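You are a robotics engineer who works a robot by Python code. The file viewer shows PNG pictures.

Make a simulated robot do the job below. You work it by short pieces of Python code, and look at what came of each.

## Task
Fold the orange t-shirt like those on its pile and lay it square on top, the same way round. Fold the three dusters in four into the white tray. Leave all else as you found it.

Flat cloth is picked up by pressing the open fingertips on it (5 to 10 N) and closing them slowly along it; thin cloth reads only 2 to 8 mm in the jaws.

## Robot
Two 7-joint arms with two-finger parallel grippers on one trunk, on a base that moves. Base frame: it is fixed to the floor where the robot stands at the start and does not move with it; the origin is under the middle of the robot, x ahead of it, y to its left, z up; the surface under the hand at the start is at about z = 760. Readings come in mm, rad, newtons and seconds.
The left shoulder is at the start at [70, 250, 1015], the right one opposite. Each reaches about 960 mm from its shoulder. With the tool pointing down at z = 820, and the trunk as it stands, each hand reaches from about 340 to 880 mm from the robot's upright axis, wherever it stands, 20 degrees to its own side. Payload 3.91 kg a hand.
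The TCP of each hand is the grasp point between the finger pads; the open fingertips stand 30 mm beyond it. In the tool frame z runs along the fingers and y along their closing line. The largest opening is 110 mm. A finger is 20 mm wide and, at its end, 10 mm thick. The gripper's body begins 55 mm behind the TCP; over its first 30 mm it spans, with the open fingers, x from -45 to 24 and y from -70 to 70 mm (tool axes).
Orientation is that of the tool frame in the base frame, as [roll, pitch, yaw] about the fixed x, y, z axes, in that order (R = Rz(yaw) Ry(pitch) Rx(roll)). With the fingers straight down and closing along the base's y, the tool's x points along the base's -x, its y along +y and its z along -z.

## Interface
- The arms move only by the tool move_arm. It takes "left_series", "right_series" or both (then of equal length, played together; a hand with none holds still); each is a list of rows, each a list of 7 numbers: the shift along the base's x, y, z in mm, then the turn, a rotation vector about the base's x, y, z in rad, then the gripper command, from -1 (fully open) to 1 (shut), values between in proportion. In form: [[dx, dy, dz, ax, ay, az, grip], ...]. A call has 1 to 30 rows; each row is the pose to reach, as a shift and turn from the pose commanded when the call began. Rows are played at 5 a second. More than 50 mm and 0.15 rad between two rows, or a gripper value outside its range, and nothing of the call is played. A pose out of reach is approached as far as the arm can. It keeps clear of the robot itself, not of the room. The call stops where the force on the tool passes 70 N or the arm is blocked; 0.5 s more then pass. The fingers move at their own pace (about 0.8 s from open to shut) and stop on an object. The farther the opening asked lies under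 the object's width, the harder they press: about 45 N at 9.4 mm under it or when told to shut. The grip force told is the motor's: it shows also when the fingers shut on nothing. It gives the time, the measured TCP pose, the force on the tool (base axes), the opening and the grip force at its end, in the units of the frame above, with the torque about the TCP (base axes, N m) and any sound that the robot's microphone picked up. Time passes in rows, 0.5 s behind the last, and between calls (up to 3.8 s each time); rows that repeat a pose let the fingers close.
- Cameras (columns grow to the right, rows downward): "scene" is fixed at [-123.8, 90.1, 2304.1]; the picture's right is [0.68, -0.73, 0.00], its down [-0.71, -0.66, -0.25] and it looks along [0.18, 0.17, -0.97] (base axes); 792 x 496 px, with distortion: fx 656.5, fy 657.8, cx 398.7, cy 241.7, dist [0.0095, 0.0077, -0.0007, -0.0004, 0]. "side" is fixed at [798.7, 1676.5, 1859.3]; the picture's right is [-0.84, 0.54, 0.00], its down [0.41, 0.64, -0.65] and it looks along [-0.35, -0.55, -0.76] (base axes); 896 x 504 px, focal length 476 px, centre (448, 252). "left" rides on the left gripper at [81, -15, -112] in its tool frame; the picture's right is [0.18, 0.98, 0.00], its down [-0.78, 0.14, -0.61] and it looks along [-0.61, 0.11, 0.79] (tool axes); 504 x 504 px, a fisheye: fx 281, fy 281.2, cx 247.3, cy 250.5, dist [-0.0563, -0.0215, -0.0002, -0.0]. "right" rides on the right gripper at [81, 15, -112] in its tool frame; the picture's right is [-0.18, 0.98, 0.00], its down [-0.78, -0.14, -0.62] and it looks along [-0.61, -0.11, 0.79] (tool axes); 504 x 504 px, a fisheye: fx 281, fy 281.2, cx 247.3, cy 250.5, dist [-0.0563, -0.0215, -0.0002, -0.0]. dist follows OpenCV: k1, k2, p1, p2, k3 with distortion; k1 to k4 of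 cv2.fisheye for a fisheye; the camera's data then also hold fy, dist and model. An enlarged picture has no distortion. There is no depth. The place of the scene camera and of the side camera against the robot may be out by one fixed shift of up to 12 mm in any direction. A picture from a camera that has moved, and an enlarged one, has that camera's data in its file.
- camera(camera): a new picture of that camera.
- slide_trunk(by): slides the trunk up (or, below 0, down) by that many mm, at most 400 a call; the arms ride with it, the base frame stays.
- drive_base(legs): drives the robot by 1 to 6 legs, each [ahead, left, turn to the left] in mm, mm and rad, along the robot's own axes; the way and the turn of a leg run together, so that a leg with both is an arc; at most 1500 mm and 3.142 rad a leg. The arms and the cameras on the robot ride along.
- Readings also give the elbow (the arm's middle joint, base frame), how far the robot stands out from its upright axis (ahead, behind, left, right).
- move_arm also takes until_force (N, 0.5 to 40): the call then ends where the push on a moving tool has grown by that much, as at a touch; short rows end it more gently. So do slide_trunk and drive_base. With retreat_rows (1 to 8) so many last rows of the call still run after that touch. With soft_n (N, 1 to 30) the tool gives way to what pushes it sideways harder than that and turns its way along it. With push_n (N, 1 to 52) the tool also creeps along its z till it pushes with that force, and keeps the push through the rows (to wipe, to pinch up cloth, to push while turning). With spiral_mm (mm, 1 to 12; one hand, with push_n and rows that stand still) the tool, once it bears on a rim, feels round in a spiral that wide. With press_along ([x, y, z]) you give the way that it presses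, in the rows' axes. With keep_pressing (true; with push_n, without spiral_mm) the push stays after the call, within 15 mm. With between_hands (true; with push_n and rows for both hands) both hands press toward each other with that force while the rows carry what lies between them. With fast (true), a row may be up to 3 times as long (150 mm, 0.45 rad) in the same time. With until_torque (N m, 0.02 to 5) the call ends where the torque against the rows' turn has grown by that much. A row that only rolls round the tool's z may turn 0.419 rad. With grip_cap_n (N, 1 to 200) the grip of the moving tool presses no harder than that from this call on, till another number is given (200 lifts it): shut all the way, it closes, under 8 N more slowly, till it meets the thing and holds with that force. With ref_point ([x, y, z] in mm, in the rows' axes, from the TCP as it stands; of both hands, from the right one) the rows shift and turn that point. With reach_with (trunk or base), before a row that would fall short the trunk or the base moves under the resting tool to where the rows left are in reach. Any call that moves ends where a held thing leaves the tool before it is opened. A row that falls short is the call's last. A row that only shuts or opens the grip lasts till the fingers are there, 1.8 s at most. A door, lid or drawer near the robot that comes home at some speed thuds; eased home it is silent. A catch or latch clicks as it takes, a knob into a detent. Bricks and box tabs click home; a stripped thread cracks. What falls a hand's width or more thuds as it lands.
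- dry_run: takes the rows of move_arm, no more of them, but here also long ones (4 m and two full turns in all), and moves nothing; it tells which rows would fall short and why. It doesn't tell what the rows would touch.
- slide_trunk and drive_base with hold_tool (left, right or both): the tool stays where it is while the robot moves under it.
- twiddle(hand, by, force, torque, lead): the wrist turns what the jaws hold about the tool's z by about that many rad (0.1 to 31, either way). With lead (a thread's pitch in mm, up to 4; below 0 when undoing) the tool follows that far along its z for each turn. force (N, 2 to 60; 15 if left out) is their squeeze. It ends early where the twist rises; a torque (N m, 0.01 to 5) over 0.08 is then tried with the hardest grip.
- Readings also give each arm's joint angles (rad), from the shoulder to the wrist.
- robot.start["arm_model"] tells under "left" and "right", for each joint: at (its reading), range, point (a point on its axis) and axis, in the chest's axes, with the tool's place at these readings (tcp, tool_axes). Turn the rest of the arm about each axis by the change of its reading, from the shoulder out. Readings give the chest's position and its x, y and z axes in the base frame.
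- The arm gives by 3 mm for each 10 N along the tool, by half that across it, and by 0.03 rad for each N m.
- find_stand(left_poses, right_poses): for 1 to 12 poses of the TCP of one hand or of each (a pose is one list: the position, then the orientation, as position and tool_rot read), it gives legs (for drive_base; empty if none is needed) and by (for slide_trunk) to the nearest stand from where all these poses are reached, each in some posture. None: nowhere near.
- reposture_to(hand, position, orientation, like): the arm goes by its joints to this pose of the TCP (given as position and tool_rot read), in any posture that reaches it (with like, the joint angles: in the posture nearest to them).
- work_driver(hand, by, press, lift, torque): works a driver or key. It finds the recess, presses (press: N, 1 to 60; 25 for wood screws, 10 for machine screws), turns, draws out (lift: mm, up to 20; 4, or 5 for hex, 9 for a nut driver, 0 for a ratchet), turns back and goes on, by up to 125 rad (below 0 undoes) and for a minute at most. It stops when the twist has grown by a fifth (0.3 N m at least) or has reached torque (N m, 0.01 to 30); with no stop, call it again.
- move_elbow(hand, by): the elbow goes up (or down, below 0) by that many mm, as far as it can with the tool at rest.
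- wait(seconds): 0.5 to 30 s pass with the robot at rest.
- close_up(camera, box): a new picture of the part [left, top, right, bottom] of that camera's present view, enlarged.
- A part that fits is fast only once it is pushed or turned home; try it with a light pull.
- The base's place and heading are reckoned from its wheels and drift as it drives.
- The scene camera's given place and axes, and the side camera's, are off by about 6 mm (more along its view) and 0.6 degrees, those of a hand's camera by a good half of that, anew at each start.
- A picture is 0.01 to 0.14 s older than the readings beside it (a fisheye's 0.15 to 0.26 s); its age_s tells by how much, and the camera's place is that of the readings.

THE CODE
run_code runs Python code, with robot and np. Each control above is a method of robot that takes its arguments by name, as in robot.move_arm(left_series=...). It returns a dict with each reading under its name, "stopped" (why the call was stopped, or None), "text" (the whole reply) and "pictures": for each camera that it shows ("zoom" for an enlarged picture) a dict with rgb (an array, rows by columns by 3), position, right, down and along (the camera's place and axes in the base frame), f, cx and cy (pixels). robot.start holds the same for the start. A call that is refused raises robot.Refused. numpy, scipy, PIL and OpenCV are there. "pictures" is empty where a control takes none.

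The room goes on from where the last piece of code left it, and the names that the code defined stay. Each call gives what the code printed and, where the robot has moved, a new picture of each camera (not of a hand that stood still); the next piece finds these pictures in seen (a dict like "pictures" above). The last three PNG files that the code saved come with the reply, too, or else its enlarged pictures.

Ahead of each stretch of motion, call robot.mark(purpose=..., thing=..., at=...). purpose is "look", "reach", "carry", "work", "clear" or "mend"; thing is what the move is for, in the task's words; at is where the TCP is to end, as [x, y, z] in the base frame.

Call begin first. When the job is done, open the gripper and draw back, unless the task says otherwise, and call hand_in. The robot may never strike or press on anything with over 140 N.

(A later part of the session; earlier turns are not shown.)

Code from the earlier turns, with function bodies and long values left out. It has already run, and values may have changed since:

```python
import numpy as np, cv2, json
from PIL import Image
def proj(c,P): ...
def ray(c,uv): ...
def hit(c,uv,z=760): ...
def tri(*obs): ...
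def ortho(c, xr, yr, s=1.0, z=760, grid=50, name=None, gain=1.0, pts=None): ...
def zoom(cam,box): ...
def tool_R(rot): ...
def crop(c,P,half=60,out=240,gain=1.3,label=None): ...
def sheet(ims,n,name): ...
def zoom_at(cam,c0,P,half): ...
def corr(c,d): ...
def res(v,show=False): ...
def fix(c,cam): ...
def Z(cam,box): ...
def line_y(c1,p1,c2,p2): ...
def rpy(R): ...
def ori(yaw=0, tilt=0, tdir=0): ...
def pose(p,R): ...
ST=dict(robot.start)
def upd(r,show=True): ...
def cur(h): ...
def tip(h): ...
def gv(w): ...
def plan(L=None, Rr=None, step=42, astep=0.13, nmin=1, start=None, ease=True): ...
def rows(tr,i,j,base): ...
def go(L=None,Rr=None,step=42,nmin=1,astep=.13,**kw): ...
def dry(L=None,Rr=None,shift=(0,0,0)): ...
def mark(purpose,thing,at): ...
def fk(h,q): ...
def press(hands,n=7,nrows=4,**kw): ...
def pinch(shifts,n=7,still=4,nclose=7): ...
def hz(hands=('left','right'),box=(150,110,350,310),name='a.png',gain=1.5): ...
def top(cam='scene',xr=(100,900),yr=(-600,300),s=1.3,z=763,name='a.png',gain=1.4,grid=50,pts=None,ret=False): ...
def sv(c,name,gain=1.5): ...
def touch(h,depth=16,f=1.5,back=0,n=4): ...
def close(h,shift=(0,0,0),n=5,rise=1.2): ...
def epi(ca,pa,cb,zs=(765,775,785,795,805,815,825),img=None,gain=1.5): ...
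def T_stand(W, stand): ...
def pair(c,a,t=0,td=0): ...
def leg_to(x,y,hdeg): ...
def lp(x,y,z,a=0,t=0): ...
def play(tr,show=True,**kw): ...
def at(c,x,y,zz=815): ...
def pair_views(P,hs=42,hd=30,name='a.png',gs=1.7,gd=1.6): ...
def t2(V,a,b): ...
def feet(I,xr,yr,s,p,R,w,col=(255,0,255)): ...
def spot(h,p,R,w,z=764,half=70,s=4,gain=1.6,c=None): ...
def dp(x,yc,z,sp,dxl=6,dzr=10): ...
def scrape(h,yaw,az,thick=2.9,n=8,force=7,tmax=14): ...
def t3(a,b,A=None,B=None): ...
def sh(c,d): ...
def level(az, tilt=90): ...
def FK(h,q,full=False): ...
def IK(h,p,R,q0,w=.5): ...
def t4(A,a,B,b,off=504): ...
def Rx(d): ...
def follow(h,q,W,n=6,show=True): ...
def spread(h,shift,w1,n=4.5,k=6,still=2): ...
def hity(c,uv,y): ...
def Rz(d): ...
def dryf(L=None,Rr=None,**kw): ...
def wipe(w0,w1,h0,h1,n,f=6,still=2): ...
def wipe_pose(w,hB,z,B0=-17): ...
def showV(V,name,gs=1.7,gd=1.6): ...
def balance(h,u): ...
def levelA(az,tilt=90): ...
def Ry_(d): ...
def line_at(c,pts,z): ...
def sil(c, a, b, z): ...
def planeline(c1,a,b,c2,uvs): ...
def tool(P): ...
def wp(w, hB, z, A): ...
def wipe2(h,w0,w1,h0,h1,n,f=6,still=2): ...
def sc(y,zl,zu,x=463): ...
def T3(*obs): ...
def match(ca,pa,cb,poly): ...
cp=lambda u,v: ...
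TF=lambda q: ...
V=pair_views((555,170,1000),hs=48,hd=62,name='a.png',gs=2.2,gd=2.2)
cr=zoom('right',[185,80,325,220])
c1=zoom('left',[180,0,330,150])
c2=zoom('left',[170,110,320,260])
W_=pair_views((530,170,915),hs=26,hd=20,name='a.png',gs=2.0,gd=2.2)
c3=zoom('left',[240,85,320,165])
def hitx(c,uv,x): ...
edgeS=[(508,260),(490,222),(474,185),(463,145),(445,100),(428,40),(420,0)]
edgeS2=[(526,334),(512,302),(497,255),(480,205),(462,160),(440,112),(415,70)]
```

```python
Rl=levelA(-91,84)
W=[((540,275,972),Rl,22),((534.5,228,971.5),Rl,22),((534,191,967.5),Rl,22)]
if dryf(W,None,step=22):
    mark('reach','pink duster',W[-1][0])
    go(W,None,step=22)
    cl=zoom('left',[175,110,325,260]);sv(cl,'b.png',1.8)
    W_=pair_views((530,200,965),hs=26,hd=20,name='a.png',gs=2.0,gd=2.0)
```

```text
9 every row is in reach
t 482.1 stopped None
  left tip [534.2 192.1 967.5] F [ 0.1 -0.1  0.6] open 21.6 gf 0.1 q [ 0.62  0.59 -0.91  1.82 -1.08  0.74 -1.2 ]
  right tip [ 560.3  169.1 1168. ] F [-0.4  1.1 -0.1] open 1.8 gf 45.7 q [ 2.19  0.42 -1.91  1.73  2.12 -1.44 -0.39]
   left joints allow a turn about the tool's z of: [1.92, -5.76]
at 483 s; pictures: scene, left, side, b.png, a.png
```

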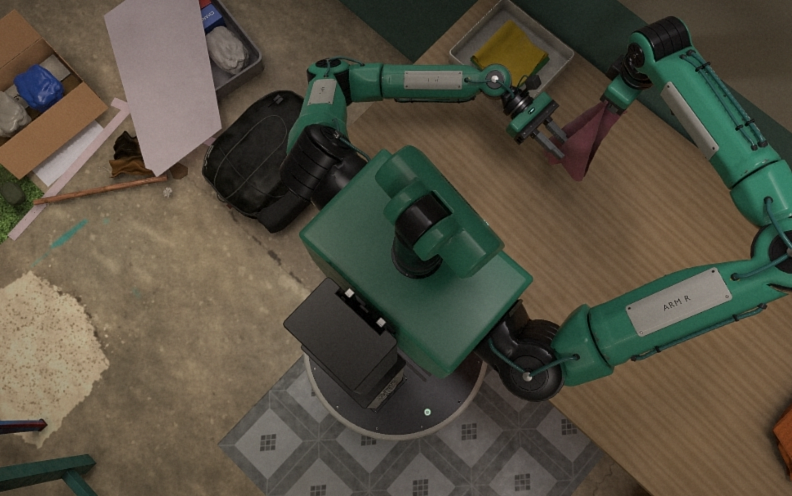

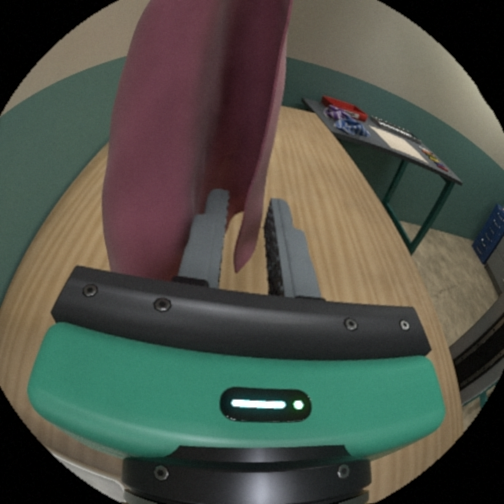

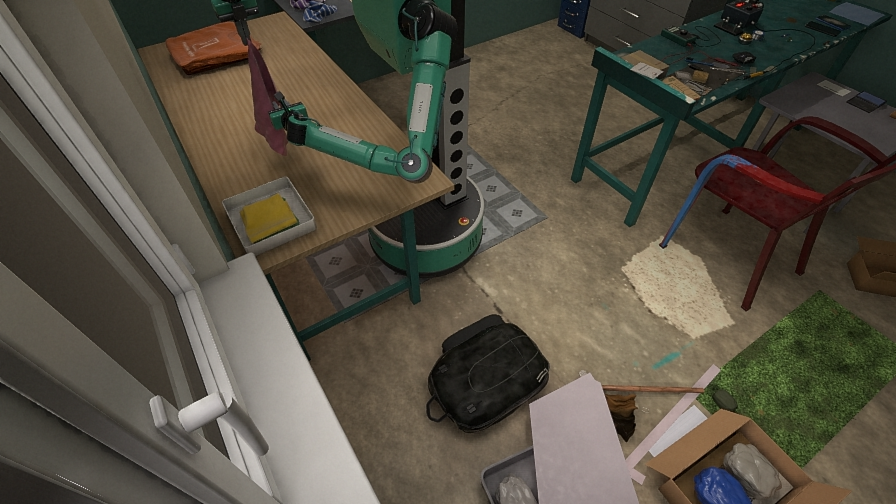

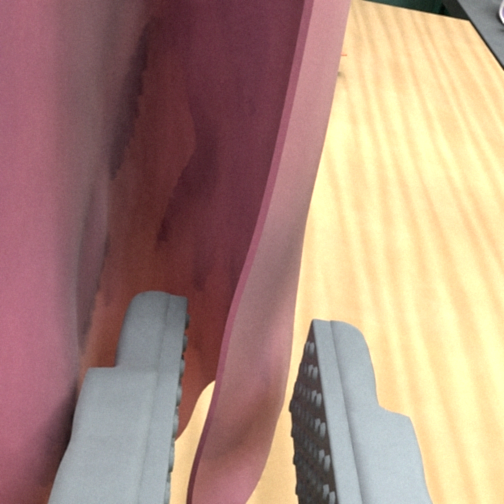

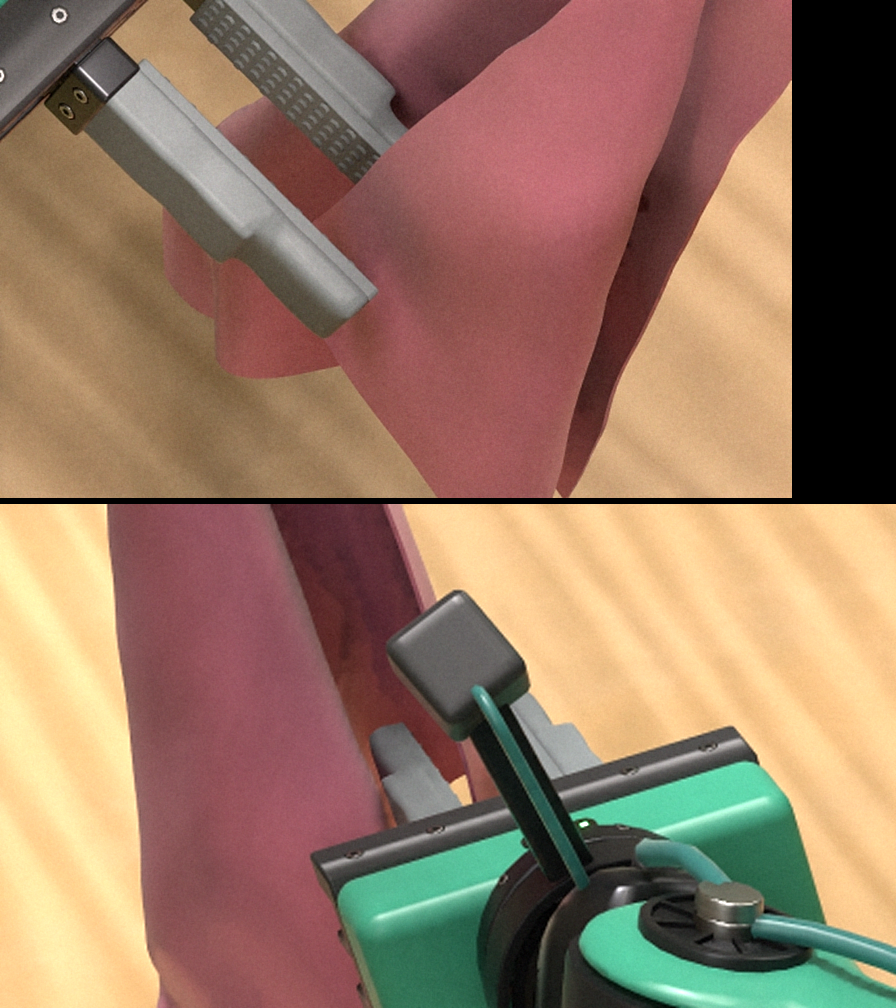

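```python
r=close('left',n=2,rise=0)
WL=[((520,305,1020),levelA(-90,58),0),((470,475,1078),levelA(-90,22),0),((400,645,1090),ori(90),0)]
WR=[((535,197,1176),ori(90),0),((474,290,1140),ori(90),0),((400,435,1090),ori(90),0)]
tr=plan(WL,WR,step=36)
D=[np.linalg.norm((tr['left'][0][i]+30*tr['left'][1][i].as_matrix()[:,2])-(tr['right'][0][i]+30*tr['right'][1][i].as_matrix()[:,2])) for i in range(len(tr['left'][0]))]
print(np.round(D))
if ST['left_opening']>1 and dryf(WL,WR,step=36):
    mark('work','pink duster',WL[-1][0])
    go(WL,WR,step=36)
    V=pair_views((400,540,950),hs=110,hd=95,name='a.png')
    hz(box=(120,60,380,320),name='b.png',gain=1.6)
```

```text
t 484.2 stopped None
  left tip [534.  192.  967.2] F [ 0.1 -0.2  0.2] open 1.8 gf 44.6 q [ 0.62  0.59 -0.92  1.82 -1.08  0.74 -1.2 ]
  right tip [ 560.3  169.2 1168. ] F [ 0.   1.3 -0.1] open 1.8 gf 45.1 q [ 2.19  0.42 -1.91  1.73  2.12 -1.44 -0.39]
   left joints allow a turn about the tool's z of: [1.92, -5.76]
[200. 197. 193. 191. 190. 191. 189. 188. 189. 195. 201. 205. 207. 209.
 210. 210. 210.]
17 every row is in reach
t 488.5 stopped None
  left tip [ 400.5  645.1 1089.5] F [ 0.2 -0.3 -0.1] open 1.8 gf 45.4 q [ 1.26  1.51 -0.95  2.27 -1.38  1.82 -0.8 ]
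  right tip [ 400.5  434.7 1090.5] F [0.  1.4 0. ] open 1.8 gf 45.3 q [ 2.17 -0.21 -1.82  1.64  2.17 -1.21  0.09]
   left joints allow a turn about the tool's z of: [2.094, -3.665] | right joints allow a turn about the tool's z of: [1.222, -3.142]
at 490 s; pictures: scene, right, left, side, a.png, b.png
```

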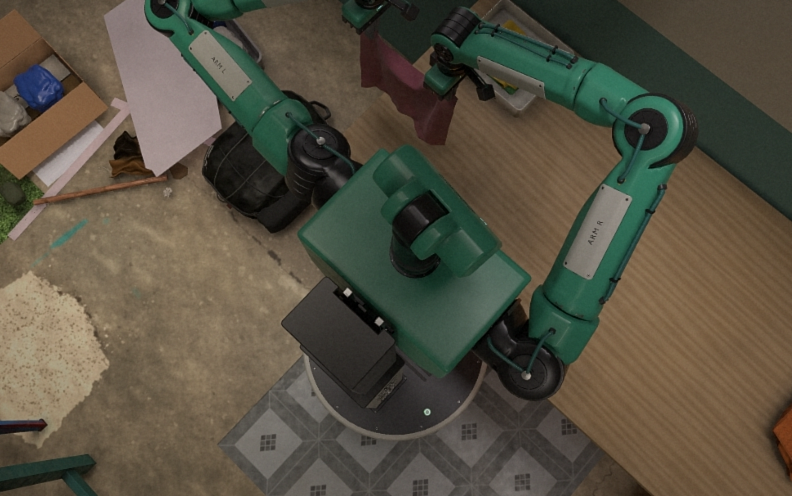

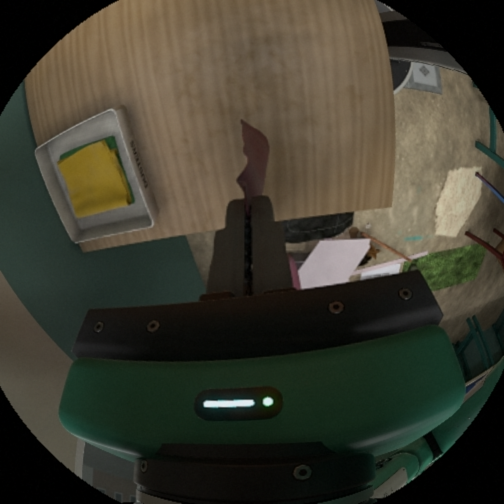

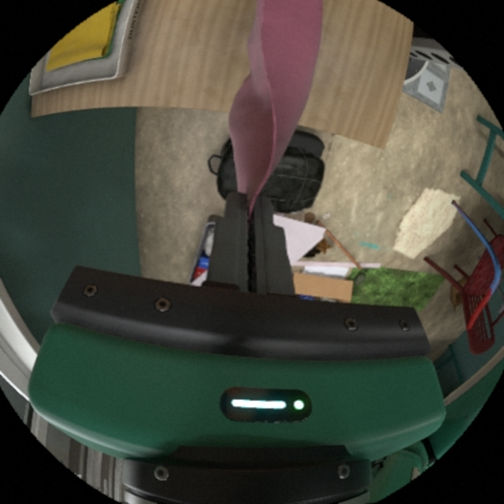

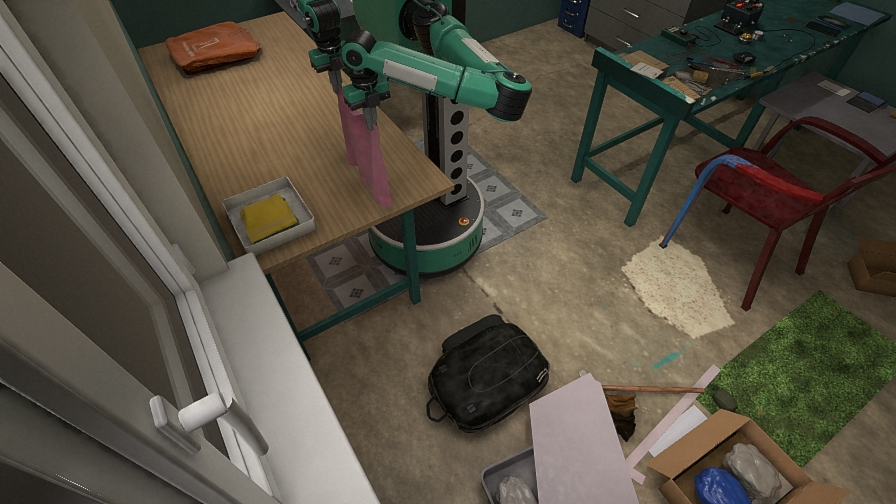

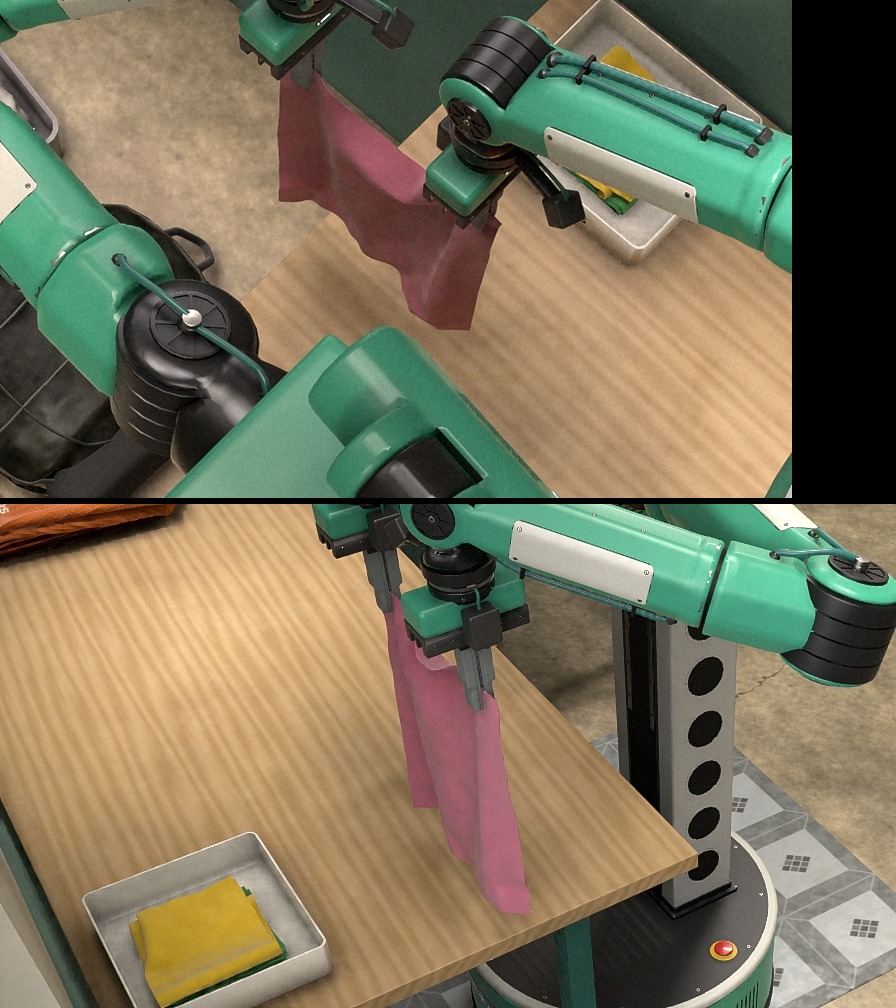

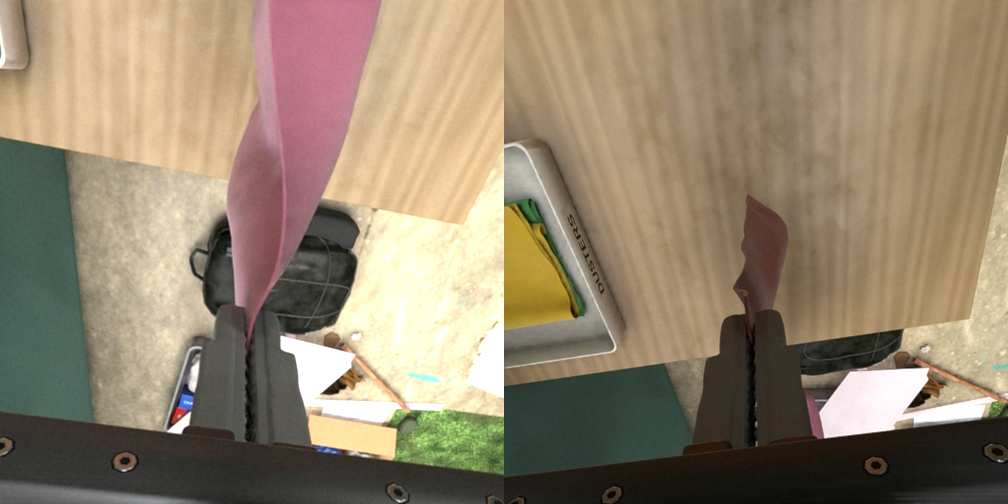

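```python
print('BL',t2(V,(279,202),(531,913)),'BR',t2(V,(470,330),(413,807)))
Vs=pair_views((400,540,960),hs=62,hd=62,name='a.png',gs=1.9,gd=1.7)
for n,q in [('TR corner',(499,224)),('TL',(281,80)),('top1',(322,80)),('top2',(360,115)),('top3',(400,150)),('top4',(425,170))]:print(n,hitx(V[0],q,395).round(1))
```

```text
BL (array([382.4, 691.6, 814.5]), 5.8) BR (array([416. , 437.4, 811. ]), 5.5)
TR corner [ 395.   418.  1113.1]
TL [ 395.   690.6 1040.9]
top1 [ 395.   633.6 1103.8]
top2 [ 395.   586.1 1098.8]
top3 [ 395.   536.5 1096.8]
top4 [ 395.   505.8 1098.8]
at 492 s; pictures: a.png
```

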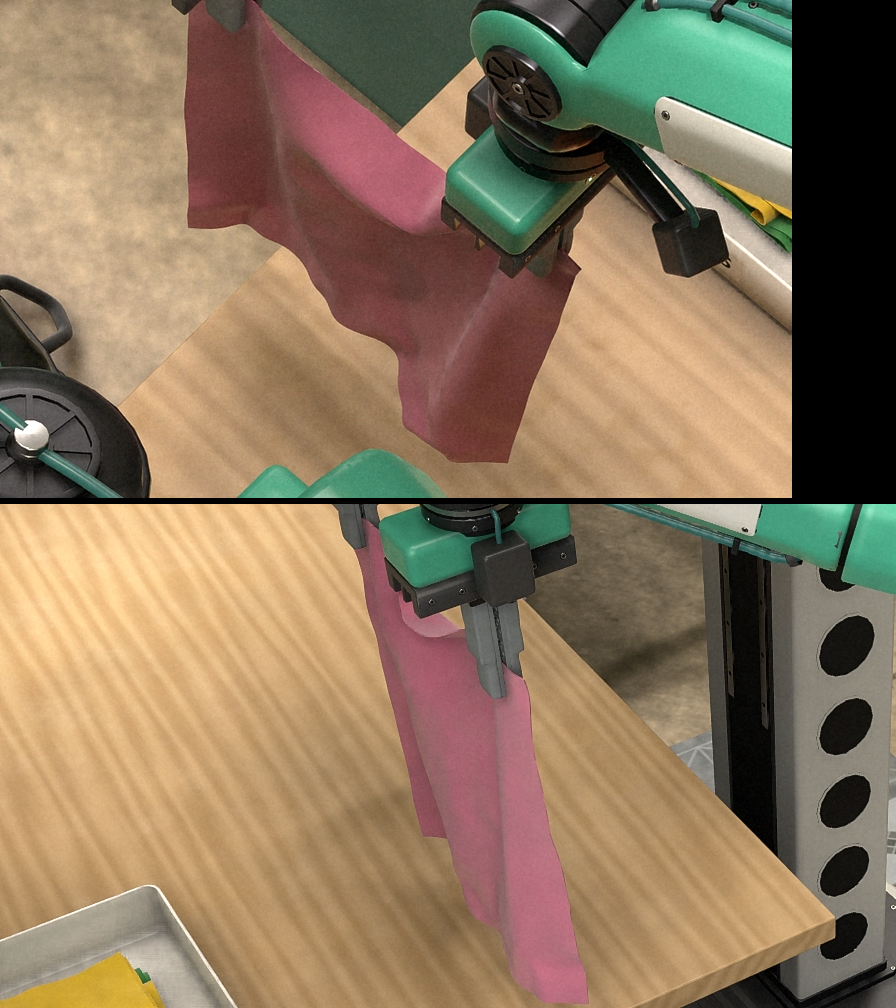

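```python
Vs=pair_views((400,560,1090),hs=50,hd=36,name='a.png',gs=1.9,gd=1.7)
Vb=pair_views((400,560,830),hs=52,hd=45,name='b.png',gs=1.9,gd=1.7)
cl=robot.camera(camera='left')['pictures']['left'];sv(cl,'c.png',1.5)
```

```text
at 492 s; pictures: a.png, b.png, c.png
```

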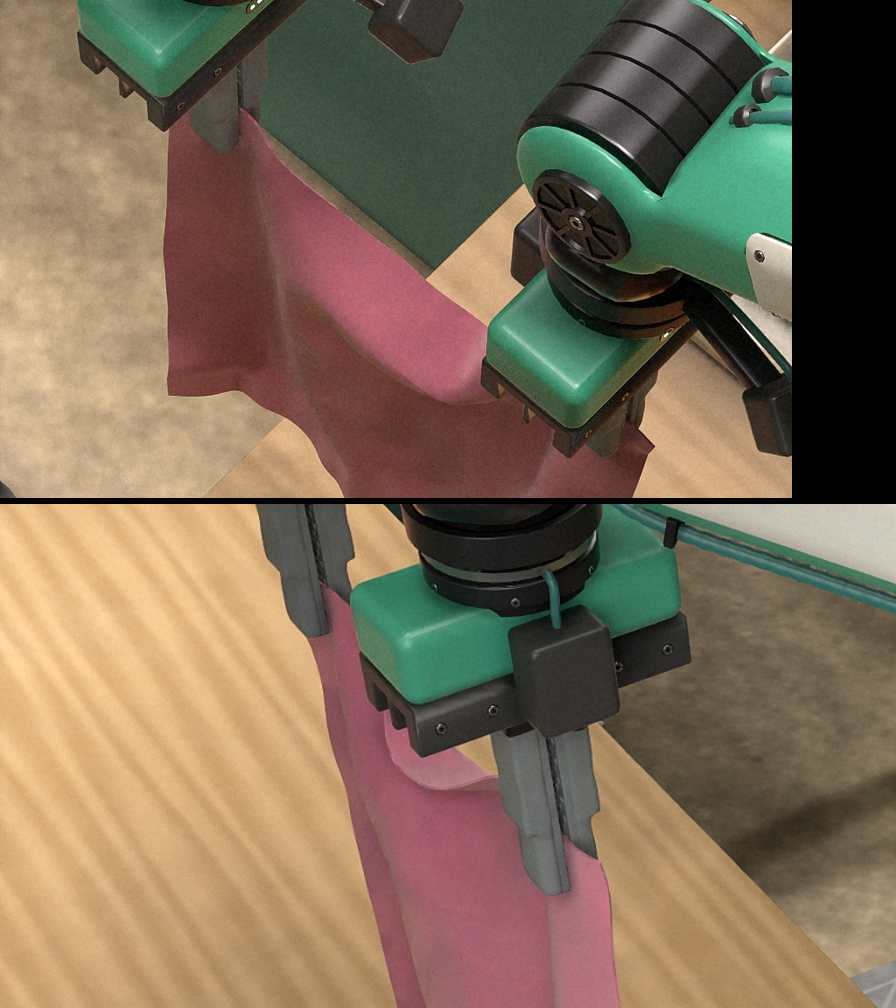

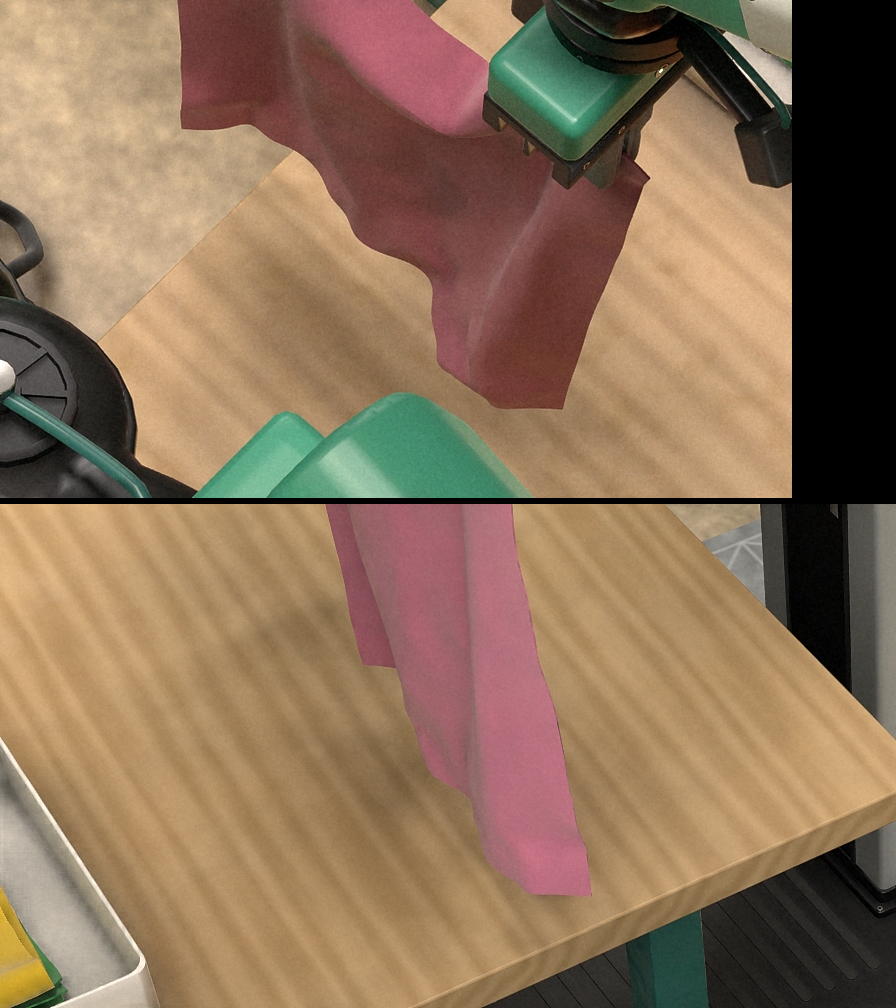

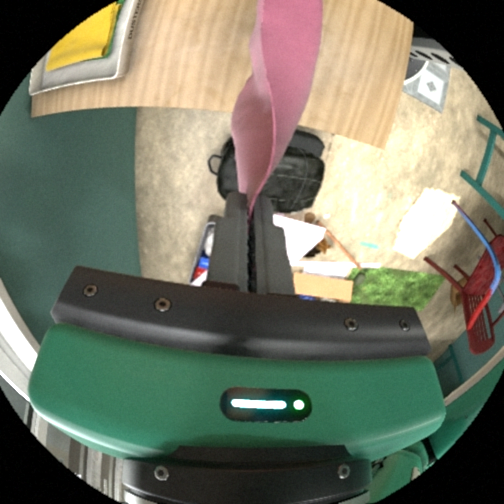

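```python
print('BL',t2(Vb,(182,128),(591,895)),'BR',t2(Vb,(562,408),(364,664)))
eS=[(515,274),(497,274),(460,283),(425,281),(400,265),(386,240),(385,210)]
for q in [(262,130),(280,163),(320,195),(360,227),(400,258),(440,292),(485,326)]:
    print(q,match(Vs[0],q,Vs[1],eS),hitx(Vs[0],q,400).round())
print('L tip',t2(Vs,(236,152),(595,882)),hitx(Vs[0],(236,152),386).round(1),'Ltop',hitx(Vs[0],(243,110),393).round(1))
print('R tip',hitx(Vs[0],(610,457),395).round(1),'corner',hitx(Vs[0],(655,447),403).round(1))
print('TL',hitx(Vs[0],(170,128),380).round(1), t2(Vs,(172,125),(600,862)))
```

```text
BL (array([379.1, 692. , 819.2]), 1.6) BR (array([399.1, 442.9, 819.1]), 1.1)
(262, 130) (array([ 394.2,  626. , 1116.3]), 4.41, array([515., 274.])) [ 400.  638. 1093.]
(280, 163) (array([ 390.7,  614. , 1108.4]), 3.34, array([515., 274.])) [ 400.  628. 1079.]
(320, 195) (array([ 391.9,  596.9, 1099.6]), 0.02, array([504., 274.])) [ 400.  605. 1080.]
(360, 227) (array([ 396.8,  579. , 1089.1]), 0.11, array([477., 279.])) [ 400.  582. 1082.]
(400, 258) (array([ 402.1,  560.8, 1079.2]), 0.03, array([448., 282.])) [ 400.  559. 1084.]
(440, 292) (array([ 405.6,  541.1, 1070.7]), 0.1, array([423., 280.])) [ 400.  536. 1084.]
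(485, 326) (array([ 407.3,  516.8, 1070. ]), 0.03, array([394., 254.])) [ 400.  511. 1087.]
L tip (array([ 386.3,  647.2, 1079.3]), 4.9) [ 386.   639.9 1091. ] Ltop [ 393.   641.5 1112.6]
R tip [ 395.   435.8 1079.2] corner [ 403.   420.2 1097.8]
TL [ 380.   673.5 1079.1] (array([ 379.6,  664.2, 1095.2]), 4.9)
at 492 s; pictures: none, as the robot has not moved
```

```python
WL=[((395,660,1058),ori(90),0)];WR=[((395,428,1058),ori(90),0)]
mark('work','pink duster',WL[-1][0])
go(WL,WR,step=10)
Vs=pair_views((395,560,1060),hs=50,hd=36,name='a.png',gs=1.9,gd=1.7)
Vb=pair_views((395,560,800),hs=55,hd=45,name='b.png',gs=1.9,gd=1.7)
```

```text
t 493.9 stopped None
  left tip [ 394.2  660.2 1058.6] F [-0.3  0.  -0.2] open 1.8 gf 45.1 q [ 1.2   1.59 -0.99  2.29 -1.44  1.72 -0.86]
  right tip [ 394.6  428.7 1057.6] F [0.  1.4 0.5] open 1.8 gf 44.6 q [ 2.15 -0.22 -1.86  1.69  2.13 -1.14  0.14]
   left joints allow a turn about the tool's z of: [2.094, -3.84] | right joints allow a turn about the tool's z of: [1.047, -3.316]
at 494 s; pictures: scene, right, left, side, a.png, b.png
```

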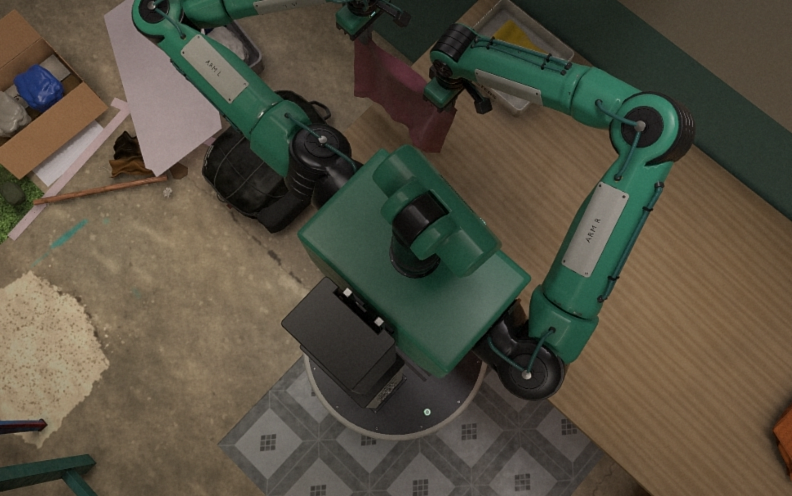

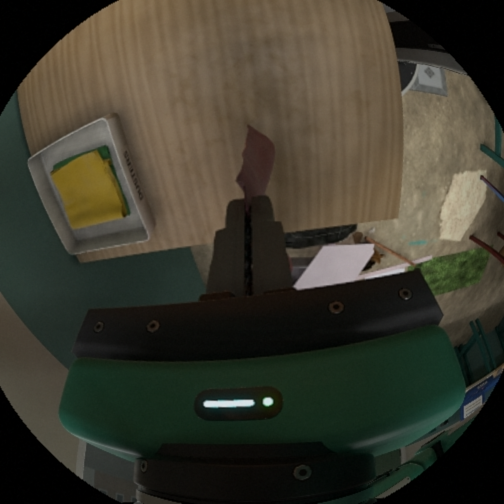

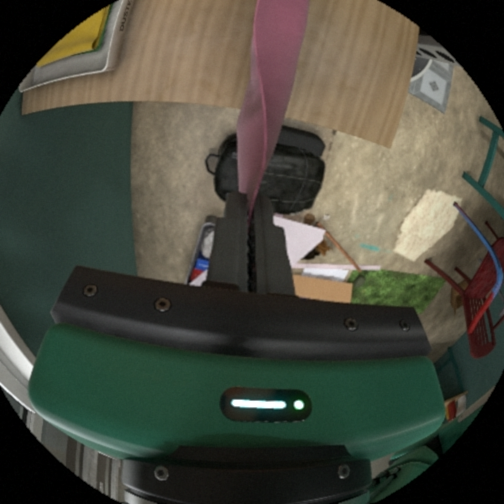

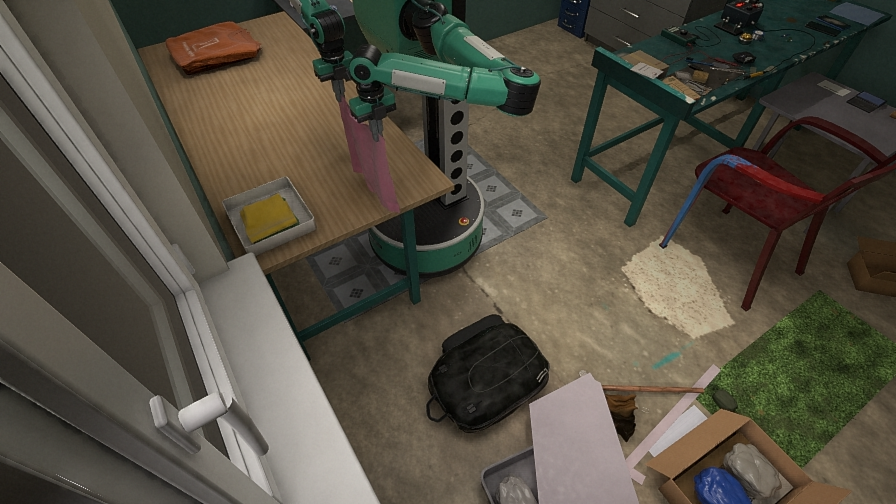

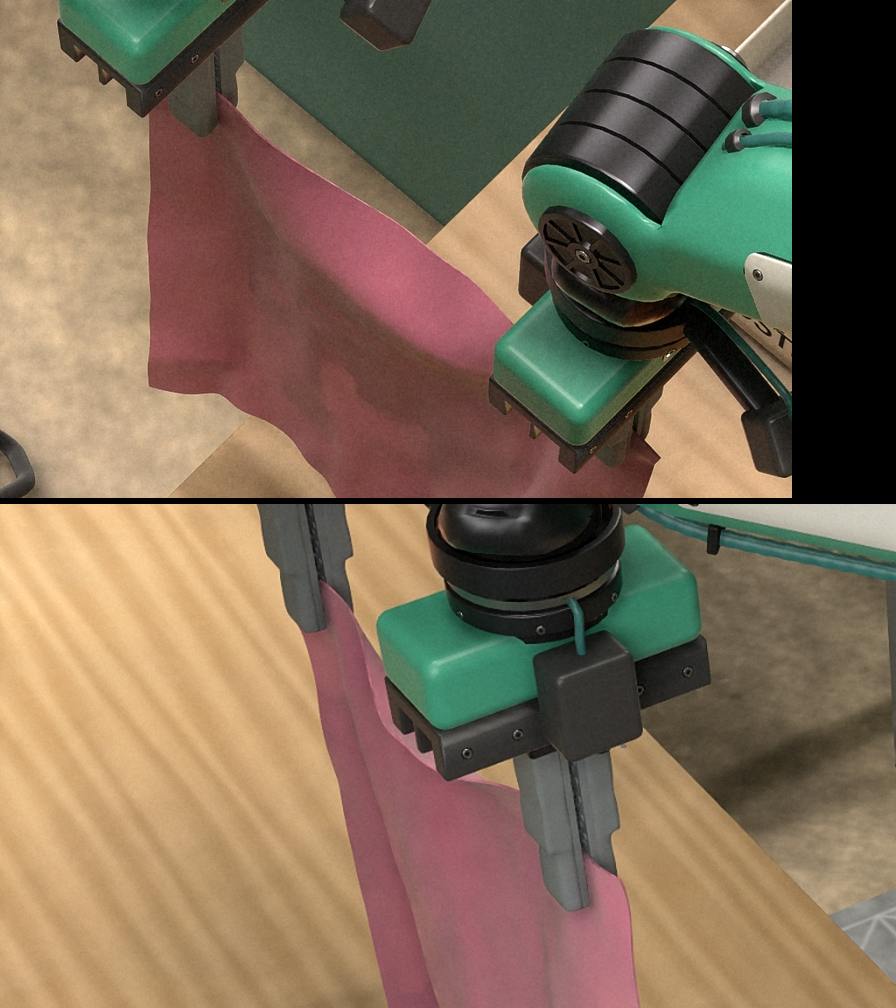

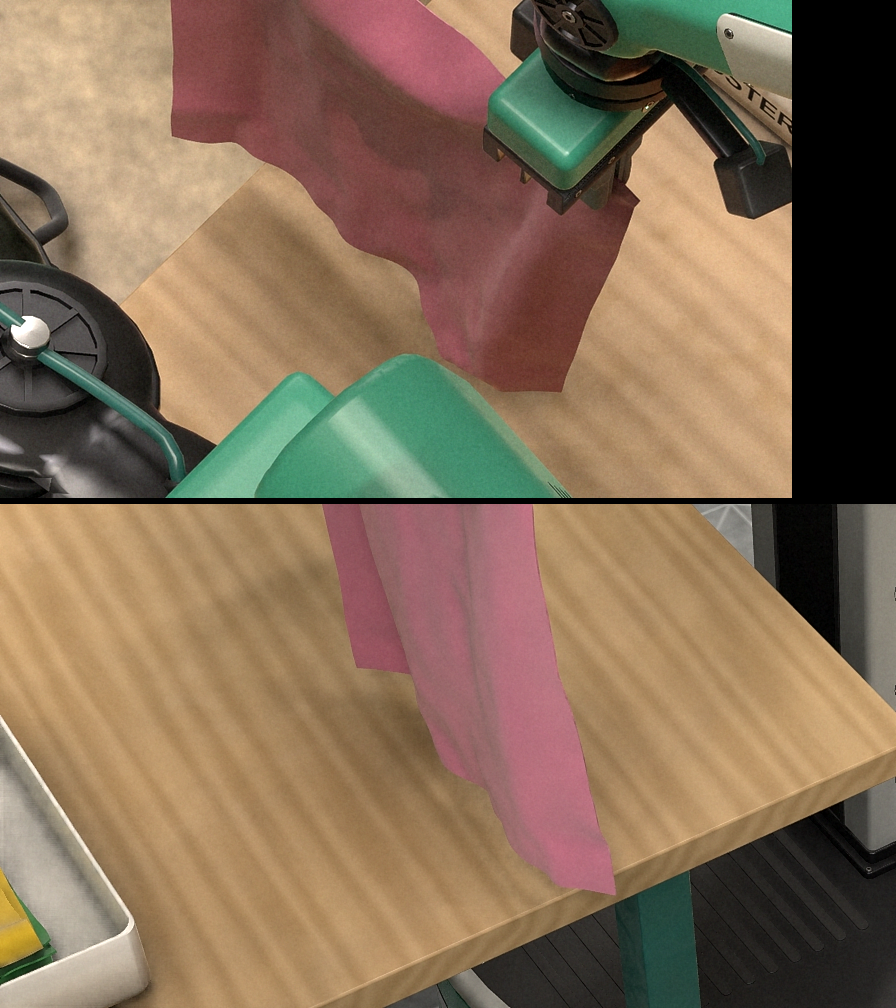

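```python
Vb2=pair_views((395,560,800),hs=55,hd=45,name='b.png',gs=1.9,gd=1.7)
print('BL',t2(Vb,(172,136),(615,894)),'BR',t2(Vb,(562,391),(357,667)))
eS=[(520,287),(490,278),(460,270),(435,260),(410,245),(388,225),(372,185),(360,130),(345,95)]
for q in [(260,140),(300,165),(340,190),(380,212),(420,243),(460,273),(500,315)]:
    print(q,match(Vs[0],q,Vs[1],eS))
bS=[(615,390),(560,383),(530,362),(505,325),(490,290),(450,268),(435,235),(412,172),(357,163)]
for q in [(235,142),(275,166),(310,195),(345,240),(410,270),(420,310),(445,360),(500,390)]:print(q,match(Vb[0],q,Vb[1],bS))
```

```text
BL (array([364.3, 701. , 788.8]), 2.0) BR (array([401.2, 441.1, 786. ]), 1.0)
(260, 140) (array([ 388.2,  627.7, 1080.5]), 5.24, array([520., 287.]))
(300, 165) (array([ 389.4,  612.6, 1073.1]), 0.08, array([516., 286.]))
(340, 190) (array([ 394.5,  594. , 1068.5]), 0.06, array([485., 277.]))
(380, 212) (array([ 400.2,  576.2, 1064.6]), 0.07, array([454., 268.]))
(420, 243) (array([ 403.2,  555.7, 1059.9]), 0.06, array([427., 255.]))
(460, 273) (array([ 405.4,  534.5, 1057.7]), 0.08, array([400., 236.]))
(500, 315) (array([ 402.6,  508.8, 1057.8]), 0.08, array([379., 203.]))
(235, 142) (array([385.5, 675.6, 784.1]), 0.04, array([565., 384.]))
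(275, 166) (array([391.4, 650.4, 780.8]), 0.03, array([535., 366.]))
(310, 195) (array([391.5, 623.4, 782.4]), 0.04, array([512., 336.]))
(345, 240) (array([386. , 591.3, 779.9]), 0.02, array([496., 303.]))
(410, 270) (array([395.9, 551.1, 784.9]), 0.03, array([448., 264.]))
(420, 310) (array([388.7, 536.3, 765.8]), 0.13, array([452., 269.]))
(445, 360) (array([381.6, 510.2, 749.6]), 0.07, array([446., 260.]))
(500, 390) (array([377.5, 466.5, 786. ]), 0.03, array([412., 172.]))
at 494 s; pictures: b.png
```

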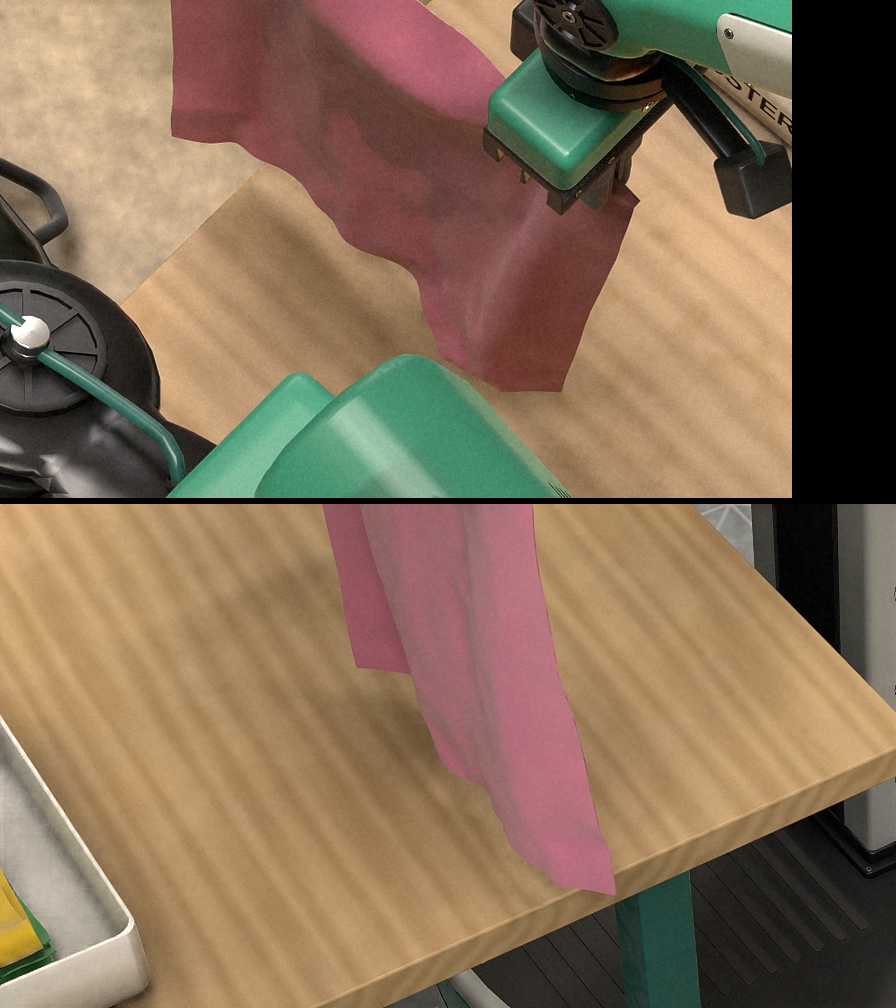

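```python
xb=398
P=[(-42,1046),(-26,1030),(20,1021),(62,1003),(141,936),(205,882)]
WL=[((xb+d,660,z-1),ori(90),0) for d,z in P];WR=[((xb+d,424,z),ori(90),0) for d,z in P]
if dryf(WL,WR,step=22):
    mark('work','pink duster',WL[-1][0])
    go(WL,WR,step=22)
    V=pair_views((470,560,790),hs=75,hd=62,name='a.png',gs=1.8,gd=1.6)
    top('scene',(330,680),(350,760),2.0,763,'b.png',1.6,25)
```

```text
18 every row is in reach
t 498.4 stopped None
  left tip [603.  659.3 880.9] F [-0.4 -0.5  0.1] open 1.8 gf 44.7 q [ 1.1   1.09 -1.22  1.66 -1.79  1.51 -1.05]
  right tip [602.9 424.2 881.8] F [-0.3  1.6  0.2] open 1.8 gf 44.8 q [ 1.64 -0.25 -2.03  1.07  1.88 -1.19 -0.32]
   left joints allow a turn about the tool's z of: [1.92, -4.014] | right joints allow a turn about the tool's z of: [3.491, -2.618]
at 499 s; pictures: scene, right, left, side, a.png, b.png
```

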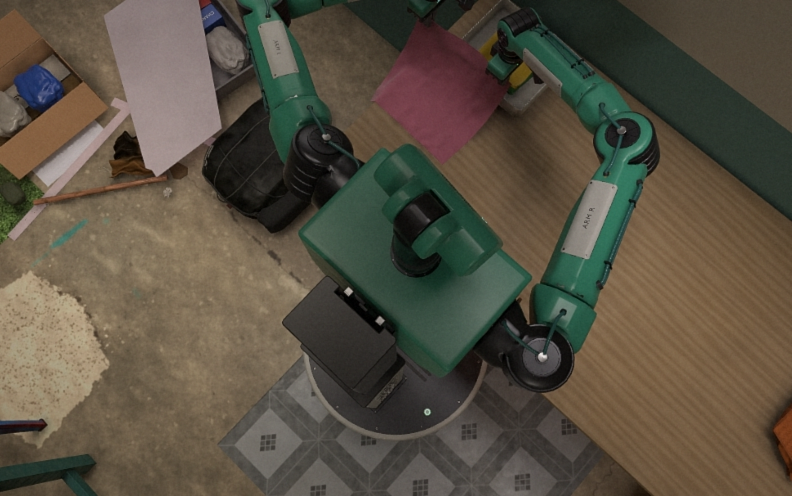

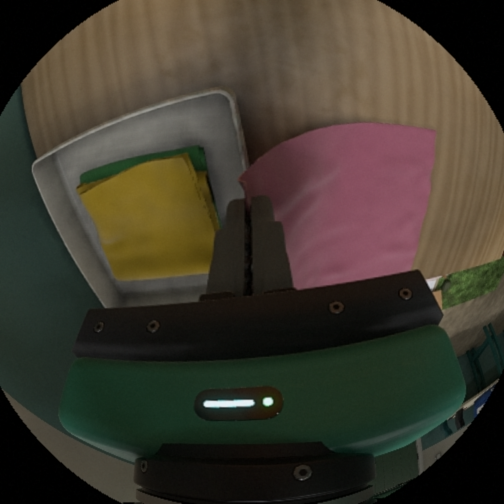

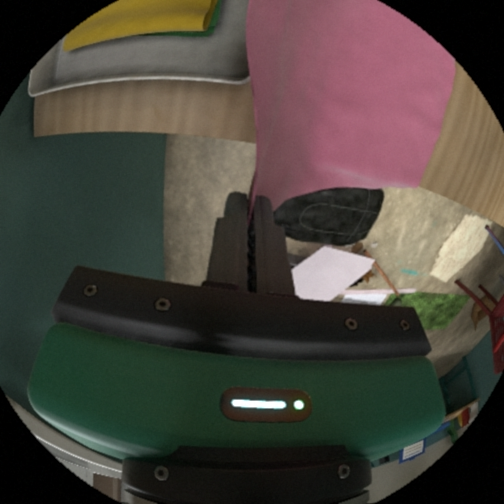

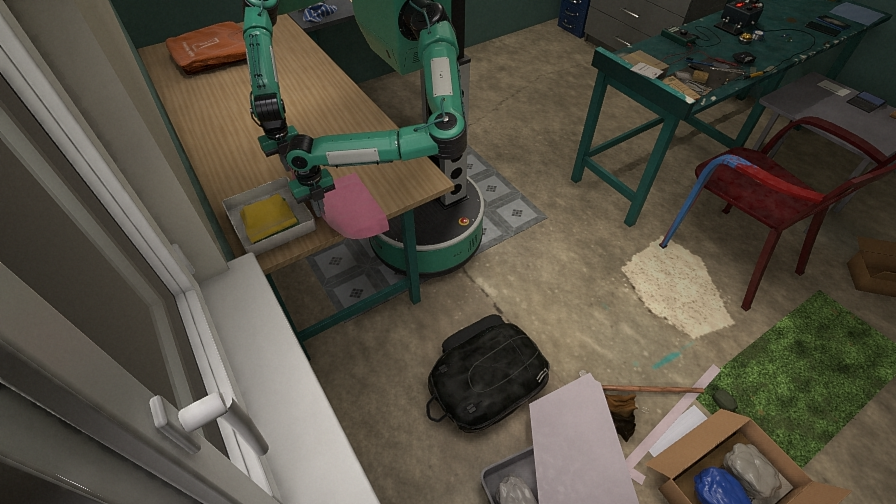

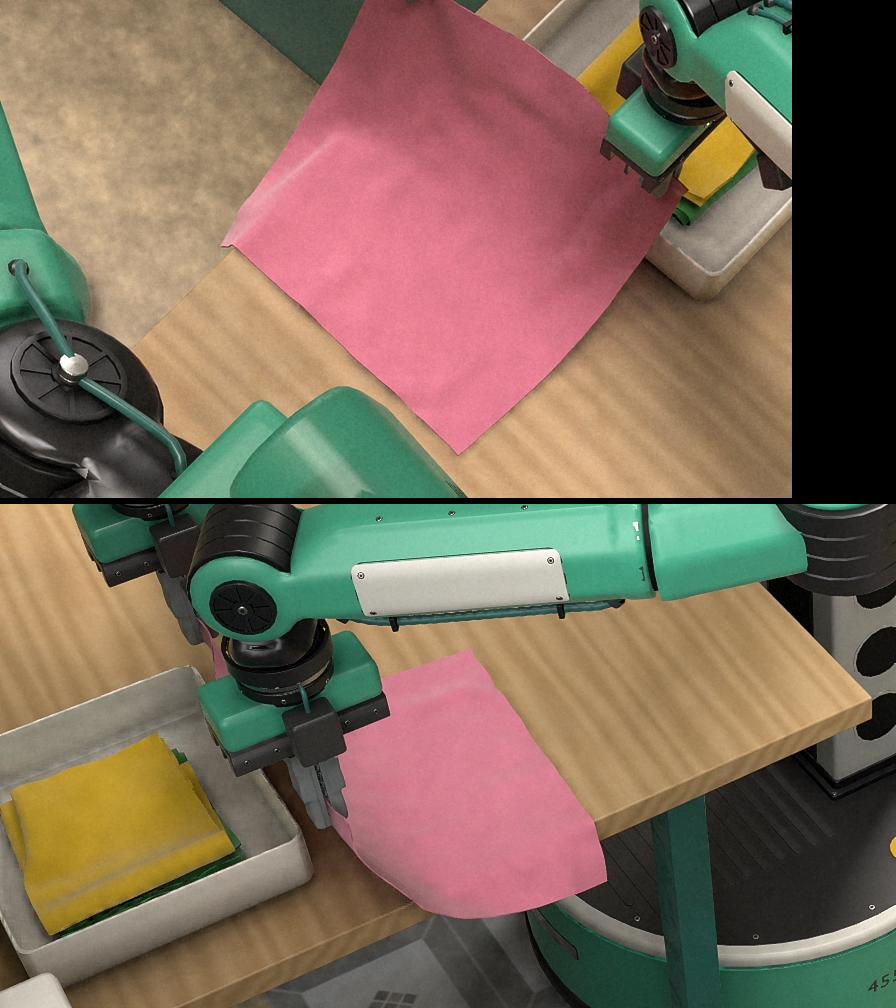

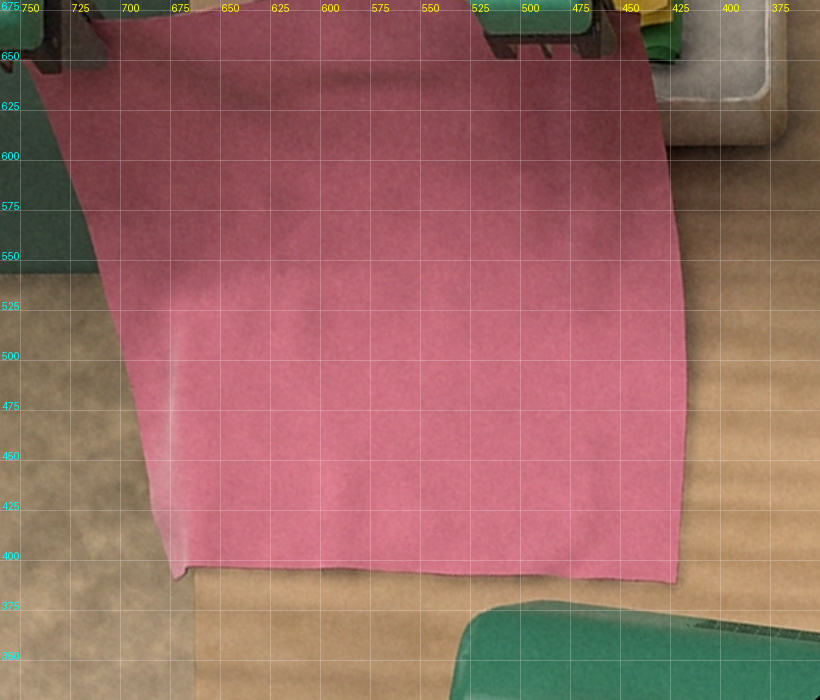

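```python
print('hanging corner',t2(V,(221,246),(607,880)),'right',t2(V,(459,454),(473,650)))
xl=397+6;xr_=389-2
P=[(180,872,4,.15),(118,862,13,.45),(66,829,24,.8),(41,797,31,1),(28,783,35,1)]
WL=[((xl+d-(8 if i==0 else 0),660+13*s,z-2),Ry_(-a)@ori(90),0) for i,(d,z,a,s) in enumerate(P)]
WR=[((xr_+d+(8 if i==0 else 0),424+13*s,z),Ry_(-a)@ori(90),0) for i,(d,z,a,s) in enumerate(P)]
follow('left',np.array(ST['left_joint angles']),WL);follow('right',np.array(ST['right_joint angles']),WR)
if dryf(WL,WR,step=20):
    mark('work','pink duster',WL[-1][0])
    go(WL,WR,step=20)
    V=pair_views((450,560,775),hs=70,hd=58,name='a.png',gs=1.8,gd=1.6)
    hz(box=(130,70,390,330),name='b.png',gain=1.5)
```

```text
hanging corner (array([404. , 686.6, 720.9]), 0.5) right (array([388.7, 422. , 762.9]), 0.7)
    [575.   661.95 870.  ] [ 1.04  1.18 -1.23  1.77 -1.83  1.4  -1.  ] 0.0 [ 239.  842. 1134.]
    [521.   665.85 860.  ] [ 0.93  1.36 -1.25  2.01 -1.97  1.17 -0.88] 0.0 [ 173.  867. 1160.]
    [469.  670.4 827. ] [ 0.78  1.52 -1.34  2.17 -2.32  0.85 -0.64] 0.0 [ 119.  878. 1190.]
    [444. 673. 795.] [ 0.67  1.55 -1.43  2.2  -2.72  0.69 -0.34] 0.0 [ 107.  879. 1196.]
    [431. 673. 781.] [-0.72  1.41 -0.06  2.2  -2.85  0.69 -0.39] 0.1 [  61.  874. 1155.]
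    [575.   425.95 872.  ] [ 1.68 -0.26 -2.07  1.2   1.8  -1.11 -0.17] 0.0 [ 474.  100. 1246.]
    [505.   429.85 862.  ] [ 1.78 -0.32 -2.15  1.48  1.6  -1.    0.23] 0.0 [ 462.  122. 1282.]
    [453.  434.4 829. ] [ 1.69 -0.39 -2.16  1.62  1.24 -1.13  0.6 ] 0.0 [ 454.  149. 1249.]
    [428. 437. 797.] [ 1.49 -0.39 -2.14  1.63  0.97 -1.36  0.69] 0.0 [ 453.  150. 1174.]
    [415. 437. 783.] [ 1.38 -0.39 -2.14  1.63  0.83 -1.47  0.71] 0.0 [ 447.  150. 1136.]
14 every row is in reach
t 503.6 stopped None
  left tip [431.2 672.8 780.3] F [0.3 0.  0.1] open 1.8 gf 45.0 q [-0.61  0.82  0.21  2.21 -2.58  0.97 -1.18]
  right tip [414.8 437.2 783.7] F [0.1 1.9 1.7] open 1.8 gf 45.3 q [ 1.27 -0.33 -2.05  1.63  0.72 -1.57  0.62]
   left joints allow a turn about the tool's z of: [2.618, -2.967] | right joints allow a turn about the tool's z of: [2.967, -3.665]
at 504 s; pictures: scene, right, left, side, a.png, b.png
```

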